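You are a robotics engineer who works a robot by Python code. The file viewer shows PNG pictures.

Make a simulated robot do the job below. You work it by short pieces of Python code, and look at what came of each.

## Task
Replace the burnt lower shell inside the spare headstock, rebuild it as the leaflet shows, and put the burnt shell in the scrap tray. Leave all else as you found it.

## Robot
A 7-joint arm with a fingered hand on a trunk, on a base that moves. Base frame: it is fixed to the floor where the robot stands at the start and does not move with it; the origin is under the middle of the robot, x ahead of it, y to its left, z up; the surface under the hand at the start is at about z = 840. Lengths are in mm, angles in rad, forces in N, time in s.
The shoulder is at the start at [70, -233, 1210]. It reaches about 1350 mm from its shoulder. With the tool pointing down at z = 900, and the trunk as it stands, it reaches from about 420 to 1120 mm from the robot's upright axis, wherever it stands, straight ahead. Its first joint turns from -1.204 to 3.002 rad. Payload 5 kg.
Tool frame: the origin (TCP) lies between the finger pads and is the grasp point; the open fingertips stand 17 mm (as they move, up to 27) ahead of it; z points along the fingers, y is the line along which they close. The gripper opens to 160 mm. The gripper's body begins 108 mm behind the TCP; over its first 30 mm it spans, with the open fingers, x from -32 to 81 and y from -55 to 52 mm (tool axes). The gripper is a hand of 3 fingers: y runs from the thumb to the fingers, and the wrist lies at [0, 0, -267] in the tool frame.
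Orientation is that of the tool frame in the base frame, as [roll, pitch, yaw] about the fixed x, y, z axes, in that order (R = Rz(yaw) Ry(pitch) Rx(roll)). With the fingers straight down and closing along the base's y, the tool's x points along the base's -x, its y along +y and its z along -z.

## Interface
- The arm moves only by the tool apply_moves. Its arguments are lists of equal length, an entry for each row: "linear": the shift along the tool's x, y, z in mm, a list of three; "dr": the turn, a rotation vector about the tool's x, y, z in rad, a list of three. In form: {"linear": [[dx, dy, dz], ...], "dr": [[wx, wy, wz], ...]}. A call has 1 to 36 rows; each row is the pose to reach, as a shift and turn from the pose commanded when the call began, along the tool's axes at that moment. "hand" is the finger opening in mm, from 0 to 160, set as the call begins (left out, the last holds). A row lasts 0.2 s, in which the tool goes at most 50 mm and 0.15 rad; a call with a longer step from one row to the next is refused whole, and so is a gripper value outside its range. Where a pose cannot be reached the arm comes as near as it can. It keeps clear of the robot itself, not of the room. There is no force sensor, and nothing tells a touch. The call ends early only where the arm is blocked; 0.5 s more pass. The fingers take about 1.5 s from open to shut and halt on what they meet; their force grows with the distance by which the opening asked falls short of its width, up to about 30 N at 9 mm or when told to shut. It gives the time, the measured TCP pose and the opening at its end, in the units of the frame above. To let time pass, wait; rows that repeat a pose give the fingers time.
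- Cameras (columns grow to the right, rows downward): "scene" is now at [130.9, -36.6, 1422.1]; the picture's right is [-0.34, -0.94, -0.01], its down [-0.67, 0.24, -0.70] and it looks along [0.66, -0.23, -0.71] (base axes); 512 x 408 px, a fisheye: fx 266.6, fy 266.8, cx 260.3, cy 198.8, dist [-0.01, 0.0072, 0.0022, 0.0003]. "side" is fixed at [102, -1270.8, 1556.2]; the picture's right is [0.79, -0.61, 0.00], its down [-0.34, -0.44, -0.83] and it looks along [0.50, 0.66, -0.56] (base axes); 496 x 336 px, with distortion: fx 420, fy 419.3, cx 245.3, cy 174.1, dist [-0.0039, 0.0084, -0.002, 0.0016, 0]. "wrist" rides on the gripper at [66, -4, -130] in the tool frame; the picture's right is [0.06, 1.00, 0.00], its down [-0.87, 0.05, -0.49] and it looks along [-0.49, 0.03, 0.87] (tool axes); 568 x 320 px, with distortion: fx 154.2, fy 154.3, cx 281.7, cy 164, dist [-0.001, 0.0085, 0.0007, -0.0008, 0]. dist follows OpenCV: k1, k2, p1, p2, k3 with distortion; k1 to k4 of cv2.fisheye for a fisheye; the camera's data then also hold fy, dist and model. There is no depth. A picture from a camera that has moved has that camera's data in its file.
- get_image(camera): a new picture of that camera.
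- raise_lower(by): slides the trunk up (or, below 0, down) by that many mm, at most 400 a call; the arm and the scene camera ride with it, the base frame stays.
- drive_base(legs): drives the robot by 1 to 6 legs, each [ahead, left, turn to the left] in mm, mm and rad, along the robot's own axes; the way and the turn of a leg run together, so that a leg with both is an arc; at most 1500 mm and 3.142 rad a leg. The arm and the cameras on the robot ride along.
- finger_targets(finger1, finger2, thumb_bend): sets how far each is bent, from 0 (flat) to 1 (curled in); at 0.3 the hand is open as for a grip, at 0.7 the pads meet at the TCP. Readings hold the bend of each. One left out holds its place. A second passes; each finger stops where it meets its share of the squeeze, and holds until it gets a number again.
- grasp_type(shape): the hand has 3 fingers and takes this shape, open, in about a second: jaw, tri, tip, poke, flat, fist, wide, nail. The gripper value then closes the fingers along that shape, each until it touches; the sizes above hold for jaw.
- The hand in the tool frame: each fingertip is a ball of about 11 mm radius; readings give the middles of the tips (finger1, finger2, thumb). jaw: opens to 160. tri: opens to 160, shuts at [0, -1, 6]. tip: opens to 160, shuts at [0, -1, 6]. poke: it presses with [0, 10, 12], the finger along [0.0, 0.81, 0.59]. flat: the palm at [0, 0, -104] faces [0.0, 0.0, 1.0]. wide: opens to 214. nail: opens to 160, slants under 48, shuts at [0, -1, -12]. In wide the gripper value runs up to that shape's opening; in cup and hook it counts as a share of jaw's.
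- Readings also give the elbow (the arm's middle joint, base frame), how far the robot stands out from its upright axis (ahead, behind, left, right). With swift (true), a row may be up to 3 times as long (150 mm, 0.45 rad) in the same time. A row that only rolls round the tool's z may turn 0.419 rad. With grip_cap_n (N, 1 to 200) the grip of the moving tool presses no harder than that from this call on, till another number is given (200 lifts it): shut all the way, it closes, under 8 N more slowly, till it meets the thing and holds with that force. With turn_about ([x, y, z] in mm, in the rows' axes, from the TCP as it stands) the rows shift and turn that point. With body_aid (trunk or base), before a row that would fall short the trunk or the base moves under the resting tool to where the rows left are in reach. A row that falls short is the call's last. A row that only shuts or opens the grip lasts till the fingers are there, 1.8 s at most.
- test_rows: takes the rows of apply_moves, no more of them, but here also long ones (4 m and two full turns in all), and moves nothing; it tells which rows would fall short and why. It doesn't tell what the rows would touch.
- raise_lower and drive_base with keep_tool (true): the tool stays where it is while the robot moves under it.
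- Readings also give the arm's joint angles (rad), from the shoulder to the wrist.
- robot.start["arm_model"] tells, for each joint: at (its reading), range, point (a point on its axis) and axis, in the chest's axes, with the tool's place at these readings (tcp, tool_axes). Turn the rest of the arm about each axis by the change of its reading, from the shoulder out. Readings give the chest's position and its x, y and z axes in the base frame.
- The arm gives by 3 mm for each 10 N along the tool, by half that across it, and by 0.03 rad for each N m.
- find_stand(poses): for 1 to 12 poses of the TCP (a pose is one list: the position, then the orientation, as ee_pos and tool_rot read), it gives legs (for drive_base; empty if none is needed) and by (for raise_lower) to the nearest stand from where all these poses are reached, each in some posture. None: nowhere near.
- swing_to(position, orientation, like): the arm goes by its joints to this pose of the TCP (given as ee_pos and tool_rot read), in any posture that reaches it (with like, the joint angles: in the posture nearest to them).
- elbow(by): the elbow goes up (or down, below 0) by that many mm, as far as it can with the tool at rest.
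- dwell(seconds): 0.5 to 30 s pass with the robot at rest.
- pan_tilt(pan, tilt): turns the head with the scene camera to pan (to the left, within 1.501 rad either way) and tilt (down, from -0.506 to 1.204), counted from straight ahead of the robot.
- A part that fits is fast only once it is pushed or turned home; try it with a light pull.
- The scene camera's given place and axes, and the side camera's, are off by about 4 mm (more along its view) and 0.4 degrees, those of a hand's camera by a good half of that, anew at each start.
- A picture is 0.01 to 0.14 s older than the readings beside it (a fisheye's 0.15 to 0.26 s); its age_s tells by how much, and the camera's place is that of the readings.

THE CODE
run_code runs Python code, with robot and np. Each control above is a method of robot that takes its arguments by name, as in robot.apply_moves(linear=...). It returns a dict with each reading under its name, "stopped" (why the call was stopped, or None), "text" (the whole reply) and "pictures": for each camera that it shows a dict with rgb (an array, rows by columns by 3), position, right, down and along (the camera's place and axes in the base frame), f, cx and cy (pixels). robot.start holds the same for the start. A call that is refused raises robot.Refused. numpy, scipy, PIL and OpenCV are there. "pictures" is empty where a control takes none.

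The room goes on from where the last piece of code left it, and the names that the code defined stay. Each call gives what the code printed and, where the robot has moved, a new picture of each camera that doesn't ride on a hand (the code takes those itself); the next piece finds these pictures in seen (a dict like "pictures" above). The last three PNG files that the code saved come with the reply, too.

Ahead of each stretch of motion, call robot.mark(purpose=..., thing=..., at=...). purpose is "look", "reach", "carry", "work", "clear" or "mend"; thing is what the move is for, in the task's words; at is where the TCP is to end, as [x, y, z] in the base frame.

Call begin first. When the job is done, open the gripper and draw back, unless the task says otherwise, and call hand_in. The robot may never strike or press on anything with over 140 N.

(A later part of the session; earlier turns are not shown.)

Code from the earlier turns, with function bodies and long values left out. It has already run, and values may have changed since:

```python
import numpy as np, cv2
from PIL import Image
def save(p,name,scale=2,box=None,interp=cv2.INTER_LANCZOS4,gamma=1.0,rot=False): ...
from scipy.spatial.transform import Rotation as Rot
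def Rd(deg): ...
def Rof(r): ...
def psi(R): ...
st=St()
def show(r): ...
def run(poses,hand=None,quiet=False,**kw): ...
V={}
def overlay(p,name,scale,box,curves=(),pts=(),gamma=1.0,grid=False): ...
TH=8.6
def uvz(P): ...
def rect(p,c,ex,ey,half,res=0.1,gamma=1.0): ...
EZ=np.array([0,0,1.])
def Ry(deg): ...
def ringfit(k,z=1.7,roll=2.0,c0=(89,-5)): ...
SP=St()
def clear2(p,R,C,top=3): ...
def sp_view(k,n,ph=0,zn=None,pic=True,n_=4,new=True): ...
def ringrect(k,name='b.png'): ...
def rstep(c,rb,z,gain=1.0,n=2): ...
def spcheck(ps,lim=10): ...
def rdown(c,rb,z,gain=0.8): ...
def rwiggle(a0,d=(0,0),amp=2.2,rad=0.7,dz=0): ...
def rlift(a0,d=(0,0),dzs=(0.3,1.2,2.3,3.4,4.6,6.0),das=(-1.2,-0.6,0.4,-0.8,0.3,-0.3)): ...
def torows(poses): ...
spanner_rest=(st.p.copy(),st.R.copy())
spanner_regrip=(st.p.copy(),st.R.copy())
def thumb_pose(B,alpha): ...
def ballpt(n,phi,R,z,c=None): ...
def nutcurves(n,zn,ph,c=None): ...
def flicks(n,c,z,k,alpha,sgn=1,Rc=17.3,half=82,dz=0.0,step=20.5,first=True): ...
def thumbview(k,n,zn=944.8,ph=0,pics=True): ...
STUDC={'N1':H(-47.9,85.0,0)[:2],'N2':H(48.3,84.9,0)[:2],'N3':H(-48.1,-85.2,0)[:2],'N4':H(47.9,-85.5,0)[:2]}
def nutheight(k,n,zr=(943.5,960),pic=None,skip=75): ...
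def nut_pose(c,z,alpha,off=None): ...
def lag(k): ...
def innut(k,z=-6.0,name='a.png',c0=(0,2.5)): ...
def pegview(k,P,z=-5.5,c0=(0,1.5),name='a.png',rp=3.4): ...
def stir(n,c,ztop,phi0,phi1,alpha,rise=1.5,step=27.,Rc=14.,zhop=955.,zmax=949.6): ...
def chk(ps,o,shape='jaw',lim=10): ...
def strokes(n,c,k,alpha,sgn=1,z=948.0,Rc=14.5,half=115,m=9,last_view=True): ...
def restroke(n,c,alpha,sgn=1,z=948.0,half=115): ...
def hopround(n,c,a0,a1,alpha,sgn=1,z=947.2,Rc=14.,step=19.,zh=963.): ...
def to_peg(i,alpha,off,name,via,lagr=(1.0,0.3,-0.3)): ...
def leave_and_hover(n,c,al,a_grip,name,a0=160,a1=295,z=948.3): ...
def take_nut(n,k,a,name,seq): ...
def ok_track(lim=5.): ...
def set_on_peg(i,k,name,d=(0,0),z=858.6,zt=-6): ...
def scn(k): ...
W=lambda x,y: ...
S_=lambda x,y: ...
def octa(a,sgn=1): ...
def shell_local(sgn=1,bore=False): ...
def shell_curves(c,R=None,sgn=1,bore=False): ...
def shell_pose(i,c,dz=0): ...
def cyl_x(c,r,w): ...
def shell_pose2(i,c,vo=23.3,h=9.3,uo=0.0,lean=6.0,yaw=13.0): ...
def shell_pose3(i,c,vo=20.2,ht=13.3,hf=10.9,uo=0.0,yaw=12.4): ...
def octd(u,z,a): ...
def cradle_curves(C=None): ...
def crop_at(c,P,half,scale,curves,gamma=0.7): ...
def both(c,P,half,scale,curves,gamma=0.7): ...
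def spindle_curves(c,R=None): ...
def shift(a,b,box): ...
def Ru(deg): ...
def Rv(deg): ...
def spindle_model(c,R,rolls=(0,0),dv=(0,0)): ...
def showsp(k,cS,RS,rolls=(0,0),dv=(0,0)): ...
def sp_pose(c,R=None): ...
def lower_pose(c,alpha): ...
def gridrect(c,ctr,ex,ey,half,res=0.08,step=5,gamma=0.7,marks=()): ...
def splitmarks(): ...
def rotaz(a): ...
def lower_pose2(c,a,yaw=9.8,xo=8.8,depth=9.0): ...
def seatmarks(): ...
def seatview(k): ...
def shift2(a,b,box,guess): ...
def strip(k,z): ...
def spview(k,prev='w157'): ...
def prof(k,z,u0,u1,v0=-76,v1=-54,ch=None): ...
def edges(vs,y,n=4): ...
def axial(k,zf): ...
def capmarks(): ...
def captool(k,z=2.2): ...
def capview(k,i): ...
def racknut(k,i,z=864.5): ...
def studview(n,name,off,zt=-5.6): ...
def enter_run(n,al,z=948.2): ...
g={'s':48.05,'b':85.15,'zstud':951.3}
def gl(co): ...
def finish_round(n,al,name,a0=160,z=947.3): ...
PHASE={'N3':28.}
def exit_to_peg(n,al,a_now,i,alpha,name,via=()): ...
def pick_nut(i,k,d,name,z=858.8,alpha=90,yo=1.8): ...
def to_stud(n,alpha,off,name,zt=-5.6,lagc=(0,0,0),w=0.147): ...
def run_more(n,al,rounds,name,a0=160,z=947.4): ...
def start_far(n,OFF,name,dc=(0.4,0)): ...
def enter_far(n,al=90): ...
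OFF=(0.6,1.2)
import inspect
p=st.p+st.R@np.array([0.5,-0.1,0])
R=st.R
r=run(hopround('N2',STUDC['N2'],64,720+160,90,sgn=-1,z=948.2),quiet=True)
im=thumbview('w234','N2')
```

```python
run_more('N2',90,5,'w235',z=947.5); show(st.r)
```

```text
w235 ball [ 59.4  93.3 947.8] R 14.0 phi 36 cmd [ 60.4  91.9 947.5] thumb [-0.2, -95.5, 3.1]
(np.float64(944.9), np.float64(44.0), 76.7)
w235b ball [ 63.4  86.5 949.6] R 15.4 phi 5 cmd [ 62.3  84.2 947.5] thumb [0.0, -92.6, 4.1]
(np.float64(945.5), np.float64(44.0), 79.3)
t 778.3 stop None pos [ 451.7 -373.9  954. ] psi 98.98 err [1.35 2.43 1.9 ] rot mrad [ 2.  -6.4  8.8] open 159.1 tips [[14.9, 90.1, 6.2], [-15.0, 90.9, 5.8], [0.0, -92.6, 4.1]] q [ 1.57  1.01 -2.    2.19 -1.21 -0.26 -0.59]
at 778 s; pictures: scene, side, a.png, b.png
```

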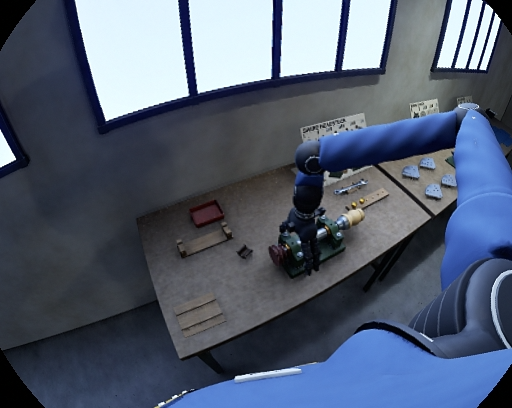

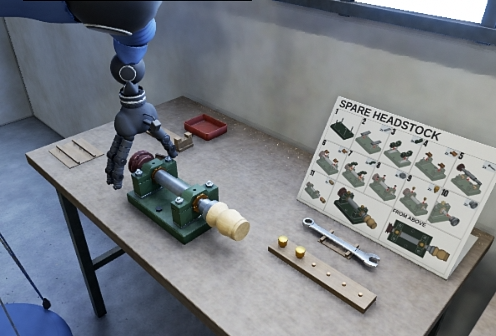

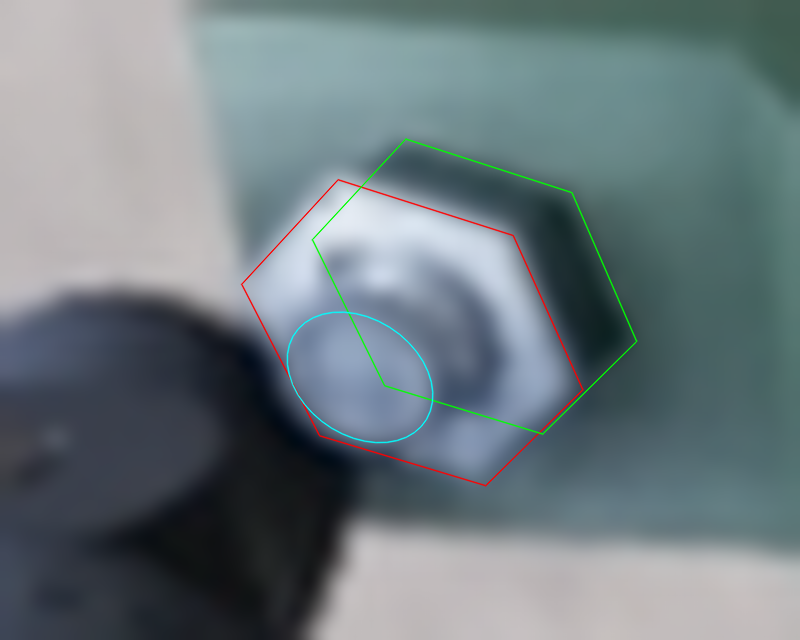

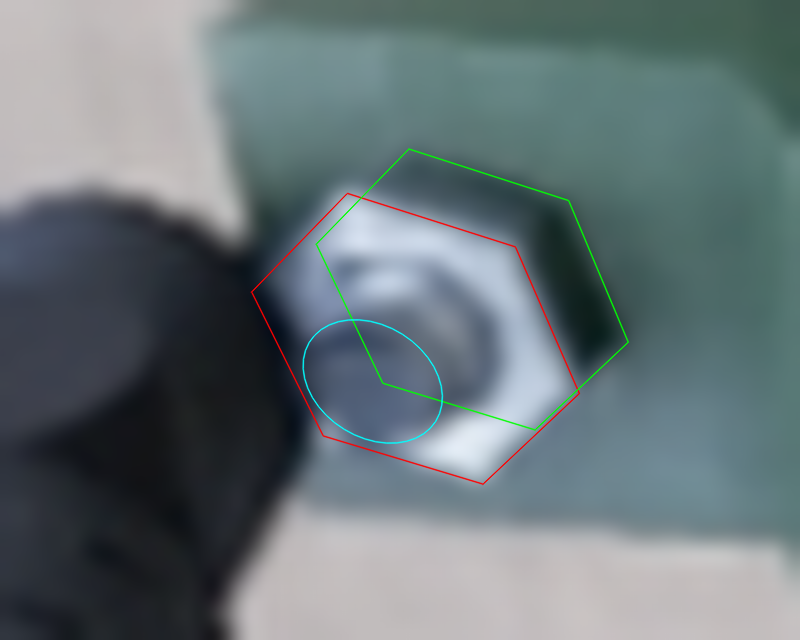

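```python
ps=hopround('N2',STUDC['N2'],183,360+183,90,sgn=-1,z=947.2); r=run(ps,quiet=True); show(r)
thumbview('w236','N2'); print(nutheight('w236','N2',pic='a.png'))
```

```text
t 782.4 stop None pos [ 451.8 -375.   951.8] psi 98.64 err [ 1.45  1.33 -0.  ] rot mrad [ 0.1 -0.6  2.8] open 159.2 tips [[14.9, 90.1, 6.2], [-15.0, 90.9, 5.8], [0.5, -95.8, 3.0]] q [ 1.56  1.   -2.    2.18 -1.21 -0.26 -0.59]
w236 ball [ 62.3  86.1 947.6] R 14.3 phi 4 cmd [ 62.3  84.2 947.2] thumb [0.5, -95.8, 3.0]
(np.float64(945.5), np.float64(26.0), 80.3)
at 782 s; pictures: scene, side, a.png
```

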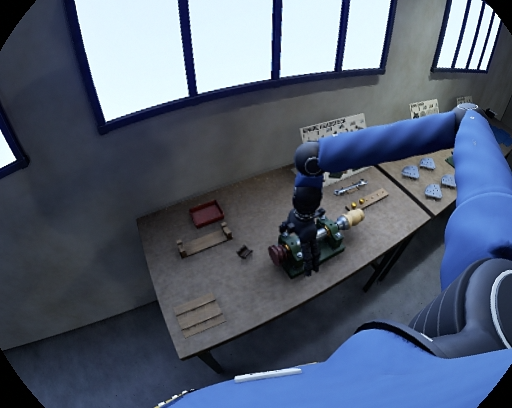

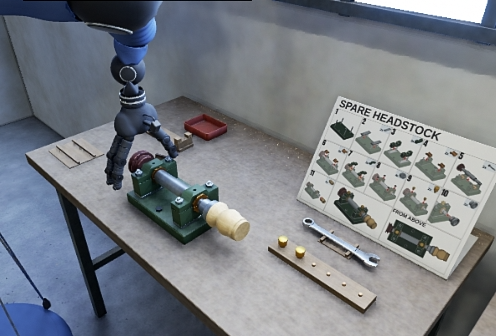

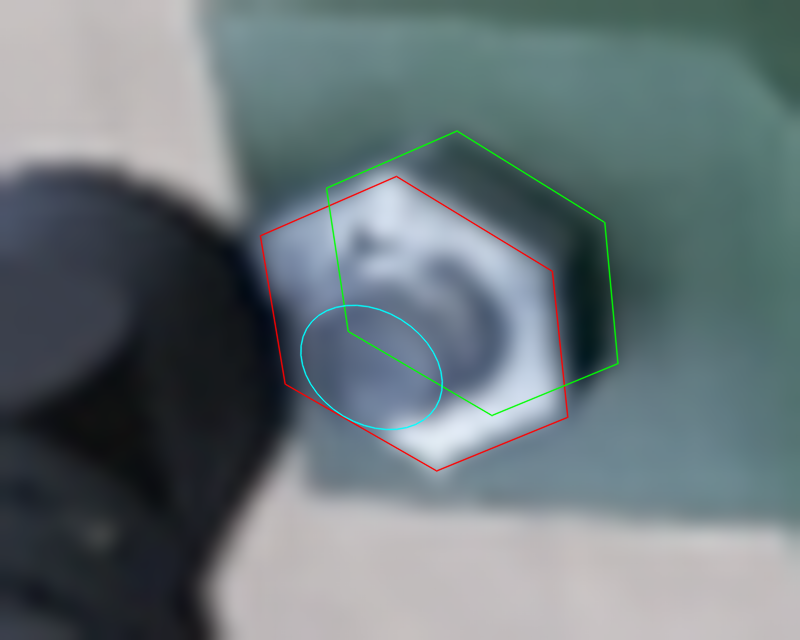

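```python
run_more('N2',90,2,'w237',a0=183,z=946.8); show(st.r)
```

```text
w237 ball [ 61.2  92.4 946.6] R 15.0 phi 29 cmd [ 60.4  91.9 946.8] thumb [0.5, -95.8, 3.0]
(np.float64(945.1), np.float64(18.0), 76.4)
w237b ball [ 63.5  84.3 948. ] R 15.4 phi 357 cmd [ 62.3  84.2 946.8] thumb [0.1, -93.9, 4.4]
(np.float64(945.1), np.float64(16.0), 78.6)
t 790.8 stop None pos [ 451.9 -376.6  952.1] psi 98.53 err [ 1.55 -0.27  0.7 ] rot mrad [ 0.5 -3.6  0.8] open 159.8 tips [[14.9, 90.1, 6.2], [-15.0, 90.9, 5.8], [0.1, -93.9, 4.4]] q [ 1.55  1.01 -2.    2.18 -1.21 -0.26 -0.59]
at 791 s; pictures: scene, side, a.png, b.png
```

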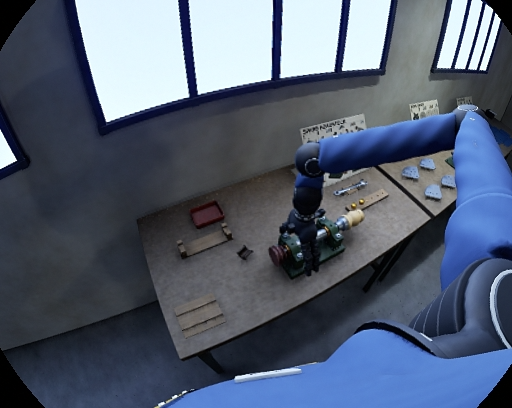

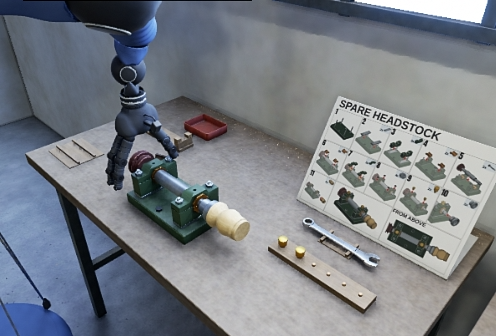

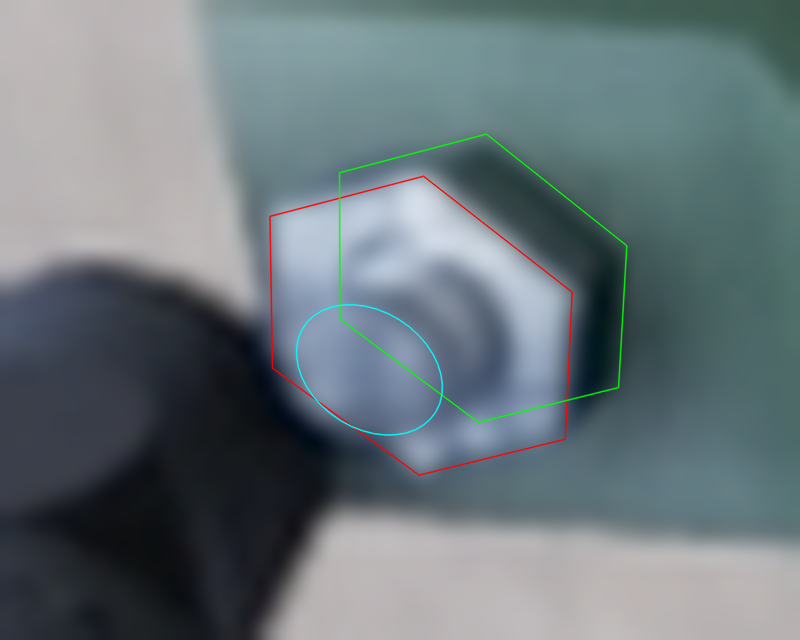

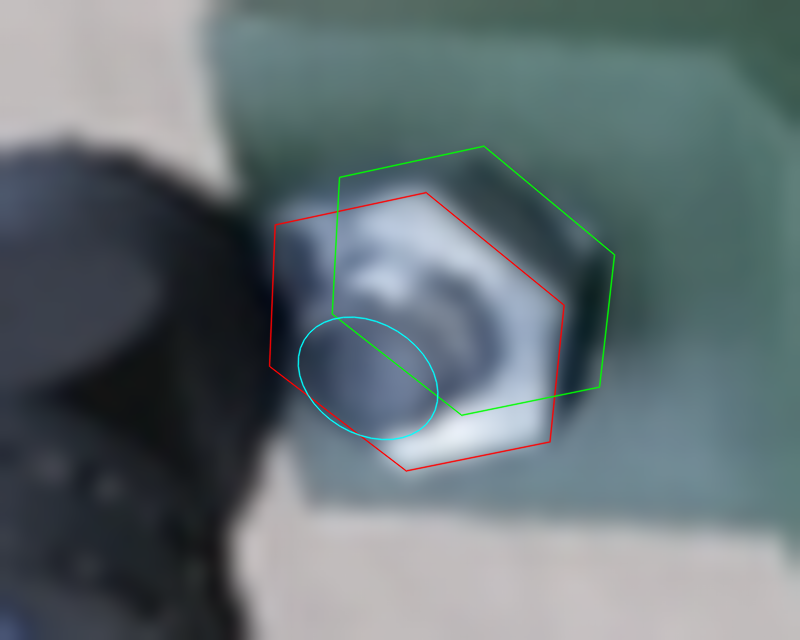

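```python
PHASE['N2']=17
names=[k for k,v in globals().items() if inspect.isfunction(v)]
print(names)
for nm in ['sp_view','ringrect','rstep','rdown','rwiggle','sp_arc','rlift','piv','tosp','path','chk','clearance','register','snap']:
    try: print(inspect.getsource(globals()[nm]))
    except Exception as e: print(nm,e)
print(SP if 'SP' in globals() else None, spanner_regrip, spanner_rest, g)
```

```text
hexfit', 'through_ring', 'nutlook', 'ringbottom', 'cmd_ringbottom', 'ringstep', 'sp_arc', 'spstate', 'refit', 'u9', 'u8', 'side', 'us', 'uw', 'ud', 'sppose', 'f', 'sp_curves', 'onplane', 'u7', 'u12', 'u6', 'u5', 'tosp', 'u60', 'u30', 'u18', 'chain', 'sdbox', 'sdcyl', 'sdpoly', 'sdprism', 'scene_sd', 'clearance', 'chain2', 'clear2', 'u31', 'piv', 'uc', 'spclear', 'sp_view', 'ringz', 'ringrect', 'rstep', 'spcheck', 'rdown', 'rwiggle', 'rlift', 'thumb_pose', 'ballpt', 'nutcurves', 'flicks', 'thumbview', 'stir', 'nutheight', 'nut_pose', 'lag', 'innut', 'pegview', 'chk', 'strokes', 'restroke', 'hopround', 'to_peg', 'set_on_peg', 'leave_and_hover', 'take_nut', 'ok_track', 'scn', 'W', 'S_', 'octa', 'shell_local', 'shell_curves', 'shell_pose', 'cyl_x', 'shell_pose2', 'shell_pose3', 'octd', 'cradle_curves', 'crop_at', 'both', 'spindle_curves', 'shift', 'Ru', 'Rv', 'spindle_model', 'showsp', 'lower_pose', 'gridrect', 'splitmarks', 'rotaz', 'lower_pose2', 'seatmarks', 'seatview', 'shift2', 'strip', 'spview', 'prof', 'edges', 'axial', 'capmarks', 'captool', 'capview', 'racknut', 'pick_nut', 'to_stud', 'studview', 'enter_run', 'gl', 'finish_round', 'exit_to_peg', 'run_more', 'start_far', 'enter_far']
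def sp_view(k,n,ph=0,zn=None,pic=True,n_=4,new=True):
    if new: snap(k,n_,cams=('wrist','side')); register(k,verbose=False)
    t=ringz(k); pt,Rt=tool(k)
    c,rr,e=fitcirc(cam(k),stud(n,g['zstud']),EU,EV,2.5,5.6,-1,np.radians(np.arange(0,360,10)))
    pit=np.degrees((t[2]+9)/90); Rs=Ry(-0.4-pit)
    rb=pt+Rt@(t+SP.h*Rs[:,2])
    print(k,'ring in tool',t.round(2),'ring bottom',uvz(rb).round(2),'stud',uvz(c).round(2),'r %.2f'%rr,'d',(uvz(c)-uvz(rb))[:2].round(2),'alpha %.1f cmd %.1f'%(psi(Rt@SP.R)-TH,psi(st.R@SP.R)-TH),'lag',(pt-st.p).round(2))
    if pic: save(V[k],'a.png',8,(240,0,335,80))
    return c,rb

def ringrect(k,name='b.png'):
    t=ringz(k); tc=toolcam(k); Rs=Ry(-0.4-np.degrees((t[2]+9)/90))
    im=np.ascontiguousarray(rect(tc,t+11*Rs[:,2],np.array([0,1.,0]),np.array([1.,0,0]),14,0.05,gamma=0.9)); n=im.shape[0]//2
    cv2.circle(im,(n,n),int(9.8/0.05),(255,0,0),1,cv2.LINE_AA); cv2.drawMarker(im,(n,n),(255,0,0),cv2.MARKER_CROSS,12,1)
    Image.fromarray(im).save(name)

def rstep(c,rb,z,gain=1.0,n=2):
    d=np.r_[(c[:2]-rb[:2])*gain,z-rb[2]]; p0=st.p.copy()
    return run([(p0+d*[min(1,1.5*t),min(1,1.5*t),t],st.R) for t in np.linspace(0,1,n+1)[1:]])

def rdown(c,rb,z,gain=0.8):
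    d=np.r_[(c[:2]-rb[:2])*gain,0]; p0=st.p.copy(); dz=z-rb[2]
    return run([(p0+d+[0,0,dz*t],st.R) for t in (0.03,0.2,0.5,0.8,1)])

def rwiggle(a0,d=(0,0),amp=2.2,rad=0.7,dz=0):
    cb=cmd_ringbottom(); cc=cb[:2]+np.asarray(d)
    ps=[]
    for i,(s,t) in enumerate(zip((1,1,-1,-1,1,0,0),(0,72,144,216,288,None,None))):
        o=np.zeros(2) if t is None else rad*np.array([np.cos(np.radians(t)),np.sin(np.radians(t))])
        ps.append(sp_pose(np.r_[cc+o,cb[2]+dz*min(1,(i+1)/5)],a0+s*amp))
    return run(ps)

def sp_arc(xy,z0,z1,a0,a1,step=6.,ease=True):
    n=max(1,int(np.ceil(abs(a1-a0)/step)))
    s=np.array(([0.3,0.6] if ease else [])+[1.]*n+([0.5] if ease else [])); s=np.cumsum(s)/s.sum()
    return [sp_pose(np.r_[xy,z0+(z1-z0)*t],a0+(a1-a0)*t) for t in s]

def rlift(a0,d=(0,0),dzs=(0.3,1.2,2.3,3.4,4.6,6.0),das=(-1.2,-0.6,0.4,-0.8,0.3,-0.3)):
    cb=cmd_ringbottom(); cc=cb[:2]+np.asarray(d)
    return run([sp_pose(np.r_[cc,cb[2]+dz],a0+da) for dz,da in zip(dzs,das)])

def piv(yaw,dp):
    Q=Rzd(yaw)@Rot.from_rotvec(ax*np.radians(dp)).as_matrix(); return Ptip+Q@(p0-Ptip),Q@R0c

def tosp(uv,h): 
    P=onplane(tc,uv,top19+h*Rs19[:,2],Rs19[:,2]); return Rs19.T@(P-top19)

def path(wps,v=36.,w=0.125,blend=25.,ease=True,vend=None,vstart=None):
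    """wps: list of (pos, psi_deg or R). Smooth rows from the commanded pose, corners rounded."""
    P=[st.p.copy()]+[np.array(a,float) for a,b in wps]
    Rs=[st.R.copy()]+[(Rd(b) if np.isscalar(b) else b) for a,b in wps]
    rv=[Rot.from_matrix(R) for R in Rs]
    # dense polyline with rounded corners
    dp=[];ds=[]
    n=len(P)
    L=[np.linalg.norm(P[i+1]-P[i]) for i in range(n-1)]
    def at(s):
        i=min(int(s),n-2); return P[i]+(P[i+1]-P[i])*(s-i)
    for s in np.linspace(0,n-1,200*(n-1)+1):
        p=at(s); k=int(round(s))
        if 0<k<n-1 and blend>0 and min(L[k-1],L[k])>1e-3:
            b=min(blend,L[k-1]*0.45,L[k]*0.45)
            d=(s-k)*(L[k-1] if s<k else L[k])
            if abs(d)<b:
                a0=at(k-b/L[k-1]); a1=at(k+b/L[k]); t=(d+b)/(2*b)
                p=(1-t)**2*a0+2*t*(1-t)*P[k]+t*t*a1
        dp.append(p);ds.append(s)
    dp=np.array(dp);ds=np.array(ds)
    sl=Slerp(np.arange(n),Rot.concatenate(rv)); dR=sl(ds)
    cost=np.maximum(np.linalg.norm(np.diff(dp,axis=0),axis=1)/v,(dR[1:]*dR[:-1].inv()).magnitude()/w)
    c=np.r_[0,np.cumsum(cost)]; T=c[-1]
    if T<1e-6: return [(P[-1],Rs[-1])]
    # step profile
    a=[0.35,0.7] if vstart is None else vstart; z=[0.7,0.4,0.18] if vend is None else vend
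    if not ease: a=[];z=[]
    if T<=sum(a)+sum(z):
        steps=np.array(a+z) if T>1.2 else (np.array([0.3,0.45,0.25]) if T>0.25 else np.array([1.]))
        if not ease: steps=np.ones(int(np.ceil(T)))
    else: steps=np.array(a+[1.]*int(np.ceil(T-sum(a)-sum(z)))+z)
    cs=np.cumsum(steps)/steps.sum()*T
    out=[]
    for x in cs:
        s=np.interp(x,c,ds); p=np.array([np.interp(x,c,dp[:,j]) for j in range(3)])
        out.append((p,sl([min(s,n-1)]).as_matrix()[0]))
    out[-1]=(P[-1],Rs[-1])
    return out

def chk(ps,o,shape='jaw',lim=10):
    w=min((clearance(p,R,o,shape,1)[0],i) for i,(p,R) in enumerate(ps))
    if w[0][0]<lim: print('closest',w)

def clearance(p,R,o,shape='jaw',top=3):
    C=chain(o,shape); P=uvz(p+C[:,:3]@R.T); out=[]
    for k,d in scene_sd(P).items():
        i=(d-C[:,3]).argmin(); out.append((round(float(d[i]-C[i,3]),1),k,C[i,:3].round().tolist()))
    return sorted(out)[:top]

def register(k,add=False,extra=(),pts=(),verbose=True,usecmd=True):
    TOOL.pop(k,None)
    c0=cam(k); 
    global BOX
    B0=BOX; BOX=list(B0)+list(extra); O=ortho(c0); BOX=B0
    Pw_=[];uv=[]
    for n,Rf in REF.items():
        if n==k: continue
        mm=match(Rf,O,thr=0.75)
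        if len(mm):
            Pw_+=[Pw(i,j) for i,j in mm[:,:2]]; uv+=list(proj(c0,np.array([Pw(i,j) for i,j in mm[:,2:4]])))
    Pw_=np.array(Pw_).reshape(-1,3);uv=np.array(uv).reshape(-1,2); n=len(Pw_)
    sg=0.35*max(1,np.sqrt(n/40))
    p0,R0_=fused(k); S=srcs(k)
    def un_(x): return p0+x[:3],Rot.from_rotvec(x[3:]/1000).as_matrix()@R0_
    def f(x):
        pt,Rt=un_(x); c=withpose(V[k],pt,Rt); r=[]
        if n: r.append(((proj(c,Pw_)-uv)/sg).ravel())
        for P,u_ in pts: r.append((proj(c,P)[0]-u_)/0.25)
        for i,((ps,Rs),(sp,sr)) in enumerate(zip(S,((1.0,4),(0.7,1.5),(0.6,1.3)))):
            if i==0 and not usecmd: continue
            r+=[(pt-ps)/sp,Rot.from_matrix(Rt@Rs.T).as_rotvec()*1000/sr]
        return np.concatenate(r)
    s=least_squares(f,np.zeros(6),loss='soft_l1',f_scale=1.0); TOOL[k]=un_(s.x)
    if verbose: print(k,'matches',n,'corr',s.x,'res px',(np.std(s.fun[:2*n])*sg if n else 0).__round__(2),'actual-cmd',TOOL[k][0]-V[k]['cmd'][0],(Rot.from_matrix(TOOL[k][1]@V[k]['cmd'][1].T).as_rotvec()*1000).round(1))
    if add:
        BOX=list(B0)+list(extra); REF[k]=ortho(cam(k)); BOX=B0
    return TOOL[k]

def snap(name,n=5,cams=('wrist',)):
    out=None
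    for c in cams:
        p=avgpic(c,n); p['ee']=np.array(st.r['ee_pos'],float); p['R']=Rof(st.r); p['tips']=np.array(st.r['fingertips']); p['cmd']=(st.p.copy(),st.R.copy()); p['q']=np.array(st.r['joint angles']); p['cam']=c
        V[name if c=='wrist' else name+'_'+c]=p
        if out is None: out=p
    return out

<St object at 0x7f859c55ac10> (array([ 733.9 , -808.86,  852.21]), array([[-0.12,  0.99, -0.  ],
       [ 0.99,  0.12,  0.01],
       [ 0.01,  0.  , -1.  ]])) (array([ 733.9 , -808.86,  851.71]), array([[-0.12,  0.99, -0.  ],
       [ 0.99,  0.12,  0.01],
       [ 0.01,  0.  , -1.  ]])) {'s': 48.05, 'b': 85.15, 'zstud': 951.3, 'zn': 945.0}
at 791 s; pictures: none, as the robot has not moved
```

```python
print(len(st.log), st.log[0][2].keys())
for i,(p,R,r) in enumerate(st.log[:95]):
    rv=Rot.from_matrix(Rd(psi(R)).T@R).as_rotvec()
    print(i,'t%.0f'%r['time'] if 'time' in r else '',uvz(p).round(1),'a %.1f'%(psi(R)-TH),np.degrees(rv).round(1),'err',(np.array(r['ee_pos'])-p).round(1),'op',r['opening'],np.array(r['fingertips']).round(0).tolist())
```

```text
0, 3.0]]
37  [ 74.9 -11.  915.5] a 71.2 [ 4.2 31.6  1.2] err [-0.2 -0.8  1.4] op 3.2 [[15.0, 7.0, 4.0], [-14.0, 9.0, 5.0], [1.0, -10.0, 3.0]]
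38  [154.  -29.7 864.4] a 111.1 [-3.4  5.  -0.1] err [ 0.6 -1.1 -0.6] op 0.0 [[14.0, 6.0, 5.0], [-16.0, 7.0, 4.0], [-0.0, -7.0, 3.0]]
39  [154.  -29.7 864.4] a 111.1 [-3.4  5.  -0.1] err [ 0.5 -1.  -0.4] op 11.6 [[15.0, 16.0, 6.0], [-14.0, 16.0, 7.0], [0.0, -17.0, 5.0]]
40  [154.  -29.7 864.4] a 111.1 [-3.4  5.  -0.1] err [ 0.4 -0.9 -0.1] op 39.1 [[16.0, 30.0, 7.0], [-15.0, 29.0, 6.0], [0.0, -31.0, 6.0]]
41  [170.8  -6.7 905. ] a 104.0 [0. 0. 0.] err [ 1.8  1.  -0.2] op 39.1 [[16.0, 30.0, 7.0], [-15.0, 29.0, 6.0], [0.0, -31.0, 6.0]]
42  [148.   -6.9 853. ] a 104.0 [0. 0. 0.] err [ 1.1 -0.8  0.1] op 28.0 [[15.0, 24.0, -11.0], [-15.0, 25.0, -12.0], [0.0, -24.0, -14.0]]
43  [148.   -6.9 840.8] a 104.0 [0. 0. 0.] err [ 0.2 -0.3 -0.5] op 28.0 [[15.0, 24.0, -11.0], [-15.0, 25.0, -12.0], [0.0, -24.0, -14.0]]
44  [148.   -6.9 839.8] a 104.0 [0. 0. 0.] err [-0.4  0.1 -0.3] op 10.6 [[15.0, 14.0, -12.0], [-15.0, 13.0, -11.0], [-0.0, -19.0, -14.0]]
45  [148.   -6.9 849.8] a 104.0 [0. 0. 0.] err [-0.2  0.1 -1.2] op 10.3 [[15.0, 14.0, -12.0], [-15.0, 13.0, -11.0], [0.0, -19.0, -12.0]]
46  [148.   -6.9 852.8] a 104.0 [0. 0. 0.] err [-0.4 -1.6  1. ] op 8.1 [[15.0, 14.0, -11.0], [-15.0, 13.0, -11.0], [0.0, -19.0, -12.0]]
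47  [148.   -6.9 856.8] a 104.0 [0. 0. 0.] err [ 0.5  0.4 -1.3] op 6.8 [[15.0, 14.0, -11.0], [-15.0, 14.0, -11.0], [-0.0, -19.0, -12.0]]
48  [126.6  41.5 956.9] a -30.0 [ 0.   0.4 -0. ] err [-0.5  0.8 -0.2] op 6.2 [[15.0, 14.0, -11.0], [-15.0, 14.0, -11.0], [0.0, -18.0, -12.0]]
49  [127.4  40.5 947.8] a -30.0 [ 0.   0.4 -0. ] err [ 0.3 -1.3 -1.4] op 6.2 [[15.0, 14.0, -11.0], [-15.0, 14.0, -11.0], [0.0, -18.0, -12.0]]
50  [128.1  41.8 947.8] a -30.0 [ 0.   0.4 -0. ] err [-0.3 -0.4  0.6] op 6.2 [[15.0, 14.0, -11.0], [-15.0, 14.0, -11.0], [0.0, -18.0, -12.0]]
51  [128.3  41.8 942.8] a -30.0 [ 0.   0.4 -0. ] err [-0.  -0.2  1.3] op 6.2 [[15.0, 14.0, -11.0], [-15.0, 14.0, -11.0], [0.0, -18.0, -12.0]]
52  [127.4  40.9 942.8] a -30.0 [ 0.   0.4 -0. ] err [-0.2 -0.8  1.5] op 6.2 [[15.0, 14.0, -11.0], [-15.0, 14.0, -11.0], [0.0, -18.0, -12.0]]
53  [127.   40.5 944. ] a -30.0 [ 0.   0.4 -0. ] err [0.2 0.1 0.4] op 6.2 [[15.0, 14.0, -11.0], [-15.0, 14.0, -11.0], [0.0, -18.0, -12.0]]
54  [125.8  39.7 943.5] a -30.0 [ 0.   0.4 -0. ] err [0.9 1.7 1.3] op 6.2 [[15.0, 14.0, -11.0], [-15.0, 14.0, -11.0], [0.0, -18.0, -12.0]]
55  [ 95.1   7.7 948.2] a -60.0 [ 0.   0.4 -0. ] err [-1.   0.3 -0.2] op 6.1 [[15.0, 14.0, -11.0], [-15.0, 14.0, -11.0], [0.0, -18.0, -12.0]]
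56  [ 95.7   8.2 946.7] a -60.0 [ 0.   0.4 -0. ] err [0.4 0.5 0.1] op 6.1 [[15.0, 14.0, -11.0], [-15.0, 14.0, -11.0], [0.0, -18.0, -12.0]]
57  [ 95.8   8.  941.8] a -60.0 [ 0.   0.4 -0. ] err [-1.3 -0.8  0.7] op 6.1 [[15.0, 14.0, -11.0], [-15.0, 14.0, -11.0], [0.0, -18.0, -12.0]]
58  [110.1  18.9 942.5] a -48.0 [-0.  -0.3  0. ] err [ 0.1 -0.7  0.1] op 6.0 [[15.0, 14.0, -11.0], [-15.0, 14.0, -11.0], [0.0, -18.0, -12.0]]
59  [ 93.5 163.  943.8] a 59.7 [ 0.  -0.3  0. ] err [-1.4 -1.2  0.9] op 6.0 [[15.0, 14.0, -11.0], [-14.0, 13.0, -11.0], [0.0, -18.0, -12.0]]
60  [ 93.5 163.  948.8] a 59.7 [ 0.  -0.3  0. ] err [-0.2 -0.2 -0.6] op 5.7 [[15.0, 14.0, -11.0], [-14.0, 13.0, -11.0], [0.0, -18.0, -12.0]]
61  [ 93.3 162.9 952.8] a 59.5 [ 0.  -0.3  0. ] err [-0.3 -0.   0.6] op 5.7 [[15.0, 14.0, -11.0], [-14.0, 13.0, -11.0], [0.0, -18.0, -12.0]]
62  [-94.  162.1 950. ] a 120.0 [0. 0. 0.] err [-1.5 -0.8  2.1] op 5.7 [[16.0, 13.0, -10.0], [-14.0, 13.0, -11.0], [0.0, -18.0, -12.0]]
63  [-92.3 162.5 948.5] a 120.0 [0. 0. 0.] err [-0.3 -0.1  1.9] op 5.7 [[16.0, 13.0, -10.0], [-14.0, 13.0, -11.0], [0.0, -18.0, -12.0]]
64  [-92.  162.  943.8] a 120.0 [0. 0. 0.] err [-1.1 -1.4  2.2] op 5.9 [[15.0, 14.0, -11.0], [-14.0, 13.0, -11.0], [0.0, -18.0, -12.0]]
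65  [-91.9 162.3 942.7] a 120.0 [-0.   0.7  0. ] err [-1.  -0.7  0.3] op 5.8 [[15.0, 14.0, -11.0], [-14.0, 13.0, -11.0], [0.0, -18.0, -12.0]]
66  [-133.8   68.4  943.5] a -170.0 [ 0.   0.7 -0. ] err [-0.  -2.4  0.9] op 5.8 [[15.0, 12.0, -10.0], [-14.0, 13.0, -11.0], [0.0, -18.0, -12.0]]
67  [-133.8   68.3  949.5] a -170.3 [ 0.   0.7 -0. ] err [ 0.  -2.7  0.1] op 5.9 [[15.0, 12.0, -10.0], [-14.0, 13.0, -11.0], [0.0, -18.0, -12.0]]
68  [-92.3  -7.5 949.7] a 120.0 [ 0.   1.5 -0. ] err [ 1.7  0.5 -0.8] op 5.8 [[15.0, 12.0, -10.0], [-14.0, 13.0, -11.0], [0.0, -18.0, -12.0]]
69  [-98.1 -11.  949.4] a 123.5 [-0.   1.5  0. ] err [0.7 0.6 0.5] op 5.8 [[15.0, 12.0, -10.0], [-14.0, 13.0, -11.0], [0.0, -18.0, -12.0]]
70  [-98.3 -10.9 943.4] a 123.5 [-0.   1.5  0. ] err [ 0.6 -1.1  0.6] op 5.2 [[15.0, 12.0, -10.0], [-14.0, 13.0, -11.0], [0.0, -18.0, -12.0]]
71  [-137.6  -93.6  943.4] a -175.0 [ 0.   1.5 -0. ] err [ 0.6 -0.5  0.4] op 5.3 [[15.0, 12.0, -10.0], [-14.0, 13.0, -11.0], [0.0, -18.0, -12.0]]
72  [-137.6  -93.2  950.2] a -175.3 [ 0.   1.5 -0. ] err [-0.9 -1.5  1.5] op 5.3 [[15.0, 12.0, -10.0], [-14.0, 13.0, -11.0], [0.0, -18.0, -12.0]]
73  [ 189.3 -386.9  859. ] a -91.4 [0.  0.7 0. ] err [ 3.  -0.9 -2.1] op 5.2 [[15.0, 12.0, -10.0], [-14.0, 13.0, -11.0], [0.0, -18.0, -12.0]]
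74  [ 187.  -385.4  851.7] a -91.4 [0.  0.7 0. ] err [ 2.3 -1.7  0.8] op 5.5 [[15.0, 12.0, -10.0], [-14.0, 13.0, -11.0], [0.0, -18.0, -12.0]]
75  [ 187.  -385.4  852.2] a -91.4 [0.  0.7 0. ] err [ 0.9  0.3 -1.5] op 36.6 [[15.0, 31.0, -12.0], [-15.0, 29.0, -12.0], [-1.0, -31.0, -12.0]]
76  [ 165. -360.  950.] a -90.0 [0. 0. 0.] err [-0.2 -1.1 -0.5] op 36.6 [[15.0, 31.0, -12.0], [-15.0, 29.0, -12.0], [-1.0, -31.0, -12.0]]
77  [ 39.3 -58.5 961.6] a -90.0 [0. 0. 0.] err [-0.9 -0.5  0.4] op 159.0 [[15.0, 90.0, 6.0], [-15.0, 91.0, 6.0], [-0.0, -92.0, 5.0]]
78  [ 42.8 -60.1 955.6] a -90.0 [0. 0. 0.] err [ 3.1 -1.2 -1.6] op 159.0 [[15.0, 90.0, 6.0], [-15.0, 91.0, 6.0], [1.0, -91.0, 6.0]]
79  [ 33.4 -72.4 955.2] a -90.0 [0. 0. 0.] err [0.4 0.2 0. ] op 158.4 [[15.0, 90.0, 6.0], [-15.0, 91.0, 6.0], [-0.0, -92.0, 4.0]]
80  [ 29.7 -76.8 955.2] a -90.0 [0. 0. 0.] err [-0.8 -0.1  0.5] op 159.0 [[15.0, 90.0, 6.0], [-15.0, 91.0, 6.0], [0.0, -92.0, 5.0]]
81  [ 30.1 -83.1 951.6] a -90.0 [0. 0. 0.] err [-1.3 -0.5  0.1] op 158.5 [[15.0, 90.0, 6.0], [-15.0, 91.0, 6.0], [-1.0, -94.0, 4.0]]
82  [ 30.3 -87.9 951.6] a -90.0 [0. 0. 0.] err [-2.2  0.4  0. ] op 158.9 [[15.0, 90.0, 6.0], [-15.0, 91.0, 6.0], [0.0, -93.0, 4.0]]
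83  [ 30.4 -81.9 954.1] a -90.0 [0. 0. 0.] err [0.  0.1 0.2] op 159.0 [[15.0, 90.0, 6.0], [-15.0, 91.0, 6.0], [0.0, -97.0, 2.0]]
84  [ 31.1 -79.5 959. ] a -90.0 [0. 0. 0.] err [-0.1 -0.2  0.6] op 159.0 [[15.0, 90.0, 6.0], [-15.0, 91.0, 6.0], [0.0, -94.0, 4.0]]
85  [ 30.5 -81.4 957.3] a -90.0 [0. 0. 0.] err [ 0.4 -0.9  1.1] op 158.5 [[15.0, 90.0, 6.0], [-15.0, 91.0, 6.0], [-0.0, -95.0, 3.0]]
86  [ 20.4 -80.8 988.6] a -90.0 [0. 0. 0.] err [0.8 0.6 0.6] op 158.7 [[15.0, 90.0, 6.0], [-15.0, 91.0, 6.0], [0.0, -92.0, 5.0]]
87  [-45.9 -89.  958. ] a 30.0 [0. 0. 0.] err [1.  0.4 0.4] op 19.6 [[15.0, 19.0, -13.0], [-14.0, 20.0, -12.0], [0.0, -22.0, -13.0]]
88  [-47.  -89.8 943.8] a 23.0 [0. 0. 0.] err [-0.3  0.9  1. ] op 19.6 [[15.0, 19.0, -13.0], [-14.0, 20.0, -12.0], [0.0, -22.0, -13.0]]
89  [-47.  -89.8 943.8] a 23.0 [0. 0. 0.] err [2.  1.2 1.2] op 2.5 [[15.0, 12.0, -11.0], [-15.0, 10.0, -11.0], [0.0, -14.0, -14.0]]
90  [-47.  -89.8 947.3] a 23.0 [0. 0. 0.] err [1.1 0.9 1.2] op 1.3 [[15.0, 12.0, -11.0], [-15.0, 10.0, -11.0], [0.0, -14.0, -12.0]]
91  [-47.  -89.8 956.3] a 23.0 [0. 0. 0.] err [ 1.3  0.4 -0.4] op 1.8 [[15.0, 10.0, -11.0], [-15.0, 10.0, -12.0], [-0.0, -13.0, -12.0]]
92  [  82.  -396.3  893. ] a 90.0 [0. 0. 0.] err [ 1.   0.6 -0.7] op 0.8 [[15.0, 10.0, -11.0], [-15.0, 10.0, -11.0], [0.0, -14.0, -12.0]]
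93  [  79.  -396.5  866.3] a 90.0 [0. 0. 0.] err [-0.9 -0.7 -0. ] op 1.8 [[14.0, 11.0, -12.0], [-15.0, 11.0, -12.0], [1.0, -15.0, -13.0]]
94  [  79.  -396.2  858.4] a 90.0 [0. 0. 0.] err [-0.2  0.3  0.4] op 2.6 [[14.0, 11.0, -12.0], [-15.0, 10.0, -11.0], [1.0, -15.0, -13.0]]
at 791 s; pictures: none, as the robot has not moved
```

```python
for i,(p,R,r) in enumerate(st.log[:37]):
    rv=Rot.from_matrix(Rd(psi(R)).T@R).as_rotvec()
    print(i,uvz(p).round(1),'a %.1f'%(psi(R)-TH),np.degrees(rv).round(1),'err',(np.array(r['ee_pos'])-p).round(1),'op',r['opening'],'rot',(Rot.from_matrix(Rof(r)@R.T).as_rotvec()*1000).round(0))
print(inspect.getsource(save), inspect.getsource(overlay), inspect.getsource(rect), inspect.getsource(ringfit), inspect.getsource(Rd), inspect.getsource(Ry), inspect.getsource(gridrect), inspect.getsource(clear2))
save(V['w62'],'a.png',2); save(V['w36'],'b.png',2)
p=robot.get_image(camera='side')['pictures']['side']
Image.fromarray(p['rgb'][85:290,290:496]).resize((1030,1025),Image.LANCZOS).save('c.png')
```

```text
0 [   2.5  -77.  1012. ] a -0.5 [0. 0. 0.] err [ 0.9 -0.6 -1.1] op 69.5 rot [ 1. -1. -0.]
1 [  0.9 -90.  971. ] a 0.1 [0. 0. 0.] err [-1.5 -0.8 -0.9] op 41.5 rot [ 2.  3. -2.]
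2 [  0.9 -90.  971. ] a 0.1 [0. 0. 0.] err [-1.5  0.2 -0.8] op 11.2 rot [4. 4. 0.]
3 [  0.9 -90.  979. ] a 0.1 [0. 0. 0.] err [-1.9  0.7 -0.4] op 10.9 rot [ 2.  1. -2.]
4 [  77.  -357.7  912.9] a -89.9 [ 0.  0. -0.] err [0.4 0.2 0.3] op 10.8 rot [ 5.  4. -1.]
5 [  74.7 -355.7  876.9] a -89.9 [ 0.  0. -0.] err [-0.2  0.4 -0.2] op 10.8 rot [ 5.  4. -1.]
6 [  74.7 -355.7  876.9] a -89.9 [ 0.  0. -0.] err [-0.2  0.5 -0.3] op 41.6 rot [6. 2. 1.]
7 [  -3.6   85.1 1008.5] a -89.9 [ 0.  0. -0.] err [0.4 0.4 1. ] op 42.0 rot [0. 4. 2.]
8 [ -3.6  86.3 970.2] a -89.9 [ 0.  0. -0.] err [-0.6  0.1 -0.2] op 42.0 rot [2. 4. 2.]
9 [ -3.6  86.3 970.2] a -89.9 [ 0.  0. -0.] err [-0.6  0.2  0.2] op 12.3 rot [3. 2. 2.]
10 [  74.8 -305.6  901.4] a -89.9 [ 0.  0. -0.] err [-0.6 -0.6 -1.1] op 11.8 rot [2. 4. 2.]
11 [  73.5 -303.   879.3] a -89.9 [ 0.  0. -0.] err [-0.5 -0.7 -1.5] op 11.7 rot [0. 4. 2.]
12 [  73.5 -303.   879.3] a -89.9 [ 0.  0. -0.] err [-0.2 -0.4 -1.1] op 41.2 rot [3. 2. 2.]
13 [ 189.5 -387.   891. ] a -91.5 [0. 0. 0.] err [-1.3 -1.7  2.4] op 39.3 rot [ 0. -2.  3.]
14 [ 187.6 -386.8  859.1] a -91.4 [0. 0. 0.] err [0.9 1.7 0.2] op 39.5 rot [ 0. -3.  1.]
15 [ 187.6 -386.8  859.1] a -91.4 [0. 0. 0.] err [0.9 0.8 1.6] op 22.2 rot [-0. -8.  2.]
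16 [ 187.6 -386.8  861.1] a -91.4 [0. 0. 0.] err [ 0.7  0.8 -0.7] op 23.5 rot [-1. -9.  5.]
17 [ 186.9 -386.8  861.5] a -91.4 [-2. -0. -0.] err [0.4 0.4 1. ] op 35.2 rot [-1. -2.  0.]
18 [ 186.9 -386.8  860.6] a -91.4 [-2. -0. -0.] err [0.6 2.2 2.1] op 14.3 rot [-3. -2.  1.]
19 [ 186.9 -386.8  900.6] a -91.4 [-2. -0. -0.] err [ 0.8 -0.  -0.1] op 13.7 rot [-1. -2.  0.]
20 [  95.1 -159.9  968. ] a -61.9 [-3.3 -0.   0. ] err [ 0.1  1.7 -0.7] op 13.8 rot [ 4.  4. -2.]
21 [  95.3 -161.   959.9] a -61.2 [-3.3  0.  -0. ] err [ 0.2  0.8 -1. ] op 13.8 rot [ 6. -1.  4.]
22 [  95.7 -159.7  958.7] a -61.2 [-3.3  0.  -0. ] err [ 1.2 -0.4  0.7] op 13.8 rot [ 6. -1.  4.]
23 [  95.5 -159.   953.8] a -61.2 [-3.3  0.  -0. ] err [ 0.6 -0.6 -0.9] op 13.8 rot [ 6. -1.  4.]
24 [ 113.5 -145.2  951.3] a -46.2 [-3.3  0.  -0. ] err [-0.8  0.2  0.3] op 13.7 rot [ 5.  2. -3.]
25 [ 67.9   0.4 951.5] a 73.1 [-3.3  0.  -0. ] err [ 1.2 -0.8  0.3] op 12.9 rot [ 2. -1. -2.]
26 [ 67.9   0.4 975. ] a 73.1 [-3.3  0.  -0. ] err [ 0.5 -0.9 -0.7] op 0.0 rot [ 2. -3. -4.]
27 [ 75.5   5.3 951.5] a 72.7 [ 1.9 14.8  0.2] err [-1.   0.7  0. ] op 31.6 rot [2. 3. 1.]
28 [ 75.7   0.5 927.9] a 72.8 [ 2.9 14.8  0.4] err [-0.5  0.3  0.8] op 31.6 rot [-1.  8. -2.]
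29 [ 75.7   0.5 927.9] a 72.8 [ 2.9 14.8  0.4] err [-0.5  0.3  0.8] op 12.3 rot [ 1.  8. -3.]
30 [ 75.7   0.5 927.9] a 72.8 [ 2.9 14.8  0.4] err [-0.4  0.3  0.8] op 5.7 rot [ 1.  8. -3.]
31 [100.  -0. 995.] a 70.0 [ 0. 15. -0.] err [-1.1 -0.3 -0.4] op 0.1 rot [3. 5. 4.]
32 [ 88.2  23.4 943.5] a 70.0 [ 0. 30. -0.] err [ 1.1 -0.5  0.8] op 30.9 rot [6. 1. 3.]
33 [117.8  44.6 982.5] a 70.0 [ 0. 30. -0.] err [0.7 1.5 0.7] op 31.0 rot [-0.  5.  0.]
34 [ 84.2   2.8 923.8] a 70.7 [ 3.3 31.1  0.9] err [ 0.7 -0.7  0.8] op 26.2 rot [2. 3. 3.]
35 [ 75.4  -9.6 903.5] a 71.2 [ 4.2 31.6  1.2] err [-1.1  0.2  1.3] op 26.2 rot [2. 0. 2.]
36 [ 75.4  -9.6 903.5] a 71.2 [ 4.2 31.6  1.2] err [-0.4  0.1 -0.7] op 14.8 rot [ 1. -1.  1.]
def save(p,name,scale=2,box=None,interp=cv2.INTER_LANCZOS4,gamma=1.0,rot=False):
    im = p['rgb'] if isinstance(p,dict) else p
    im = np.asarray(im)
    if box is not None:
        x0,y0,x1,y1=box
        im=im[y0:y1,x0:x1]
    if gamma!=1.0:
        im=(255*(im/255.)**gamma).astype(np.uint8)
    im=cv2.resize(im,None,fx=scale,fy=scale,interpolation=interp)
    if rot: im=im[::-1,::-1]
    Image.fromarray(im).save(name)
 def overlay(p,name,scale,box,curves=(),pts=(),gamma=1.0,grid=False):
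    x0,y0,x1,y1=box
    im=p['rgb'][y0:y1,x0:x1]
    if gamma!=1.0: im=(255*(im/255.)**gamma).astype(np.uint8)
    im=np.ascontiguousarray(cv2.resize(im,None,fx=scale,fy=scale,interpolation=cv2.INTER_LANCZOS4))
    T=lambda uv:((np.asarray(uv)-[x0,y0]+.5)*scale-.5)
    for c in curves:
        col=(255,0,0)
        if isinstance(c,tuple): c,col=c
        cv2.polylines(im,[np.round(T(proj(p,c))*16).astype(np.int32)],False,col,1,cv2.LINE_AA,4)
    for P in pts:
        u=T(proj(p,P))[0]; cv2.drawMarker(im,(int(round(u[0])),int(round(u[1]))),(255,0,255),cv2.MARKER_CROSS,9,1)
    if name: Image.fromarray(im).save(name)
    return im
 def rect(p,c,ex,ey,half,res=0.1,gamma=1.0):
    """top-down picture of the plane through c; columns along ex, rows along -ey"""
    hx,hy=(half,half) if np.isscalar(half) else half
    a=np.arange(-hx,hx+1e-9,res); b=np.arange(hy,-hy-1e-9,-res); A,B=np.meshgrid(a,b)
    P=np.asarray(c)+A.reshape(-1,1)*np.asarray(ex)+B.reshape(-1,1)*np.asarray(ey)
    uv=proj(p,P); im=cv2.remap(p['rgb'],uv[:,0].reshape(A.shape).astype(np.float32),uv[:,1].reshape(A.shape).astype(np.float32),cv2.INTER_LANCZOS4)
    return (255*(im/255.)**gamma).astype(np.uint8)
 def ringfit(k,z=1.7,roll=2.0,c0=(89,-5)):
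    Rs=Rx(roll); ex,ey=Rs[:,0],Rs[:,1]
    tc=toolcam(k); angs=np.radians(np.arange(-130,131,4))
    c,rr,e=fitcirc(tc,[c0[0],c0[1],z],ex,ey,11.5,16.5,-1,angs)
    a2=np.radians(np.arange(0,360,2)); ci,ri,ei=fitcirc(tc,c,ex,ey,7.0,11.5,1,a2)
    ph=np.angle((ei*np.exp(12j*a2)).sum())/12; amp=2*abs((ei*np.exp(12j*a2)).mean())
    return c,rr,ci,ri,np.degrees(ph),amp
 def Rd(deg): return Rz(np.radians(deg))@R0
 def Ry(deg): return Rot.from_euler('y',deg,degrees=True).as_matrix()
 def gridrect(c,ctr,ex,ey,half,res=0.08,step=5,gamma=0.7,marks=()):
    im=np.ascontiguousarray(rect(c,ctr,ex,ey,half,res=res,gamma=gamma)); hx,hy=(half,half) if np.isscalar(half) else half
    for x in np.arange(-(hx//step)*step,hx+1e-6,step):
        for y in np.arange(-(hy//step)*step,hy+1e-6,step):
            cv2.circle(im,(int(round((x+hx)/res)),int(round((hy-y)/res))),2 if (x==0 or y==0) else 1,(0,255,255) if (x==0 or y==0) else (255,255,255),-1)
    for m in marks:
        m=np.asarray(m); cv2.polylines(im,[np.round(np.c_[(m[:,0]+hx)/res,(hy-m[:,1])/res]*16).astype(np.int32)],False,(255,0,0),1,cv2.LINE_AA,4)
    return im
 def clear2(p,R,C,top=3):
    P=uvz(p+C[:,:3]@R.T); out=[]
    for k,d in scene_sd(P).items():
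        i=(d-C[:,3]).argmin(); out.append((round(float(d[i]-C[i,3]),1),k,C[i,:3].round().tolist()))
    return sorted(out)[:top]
at 791 s; pictures: a.png, b.png, c.png
```

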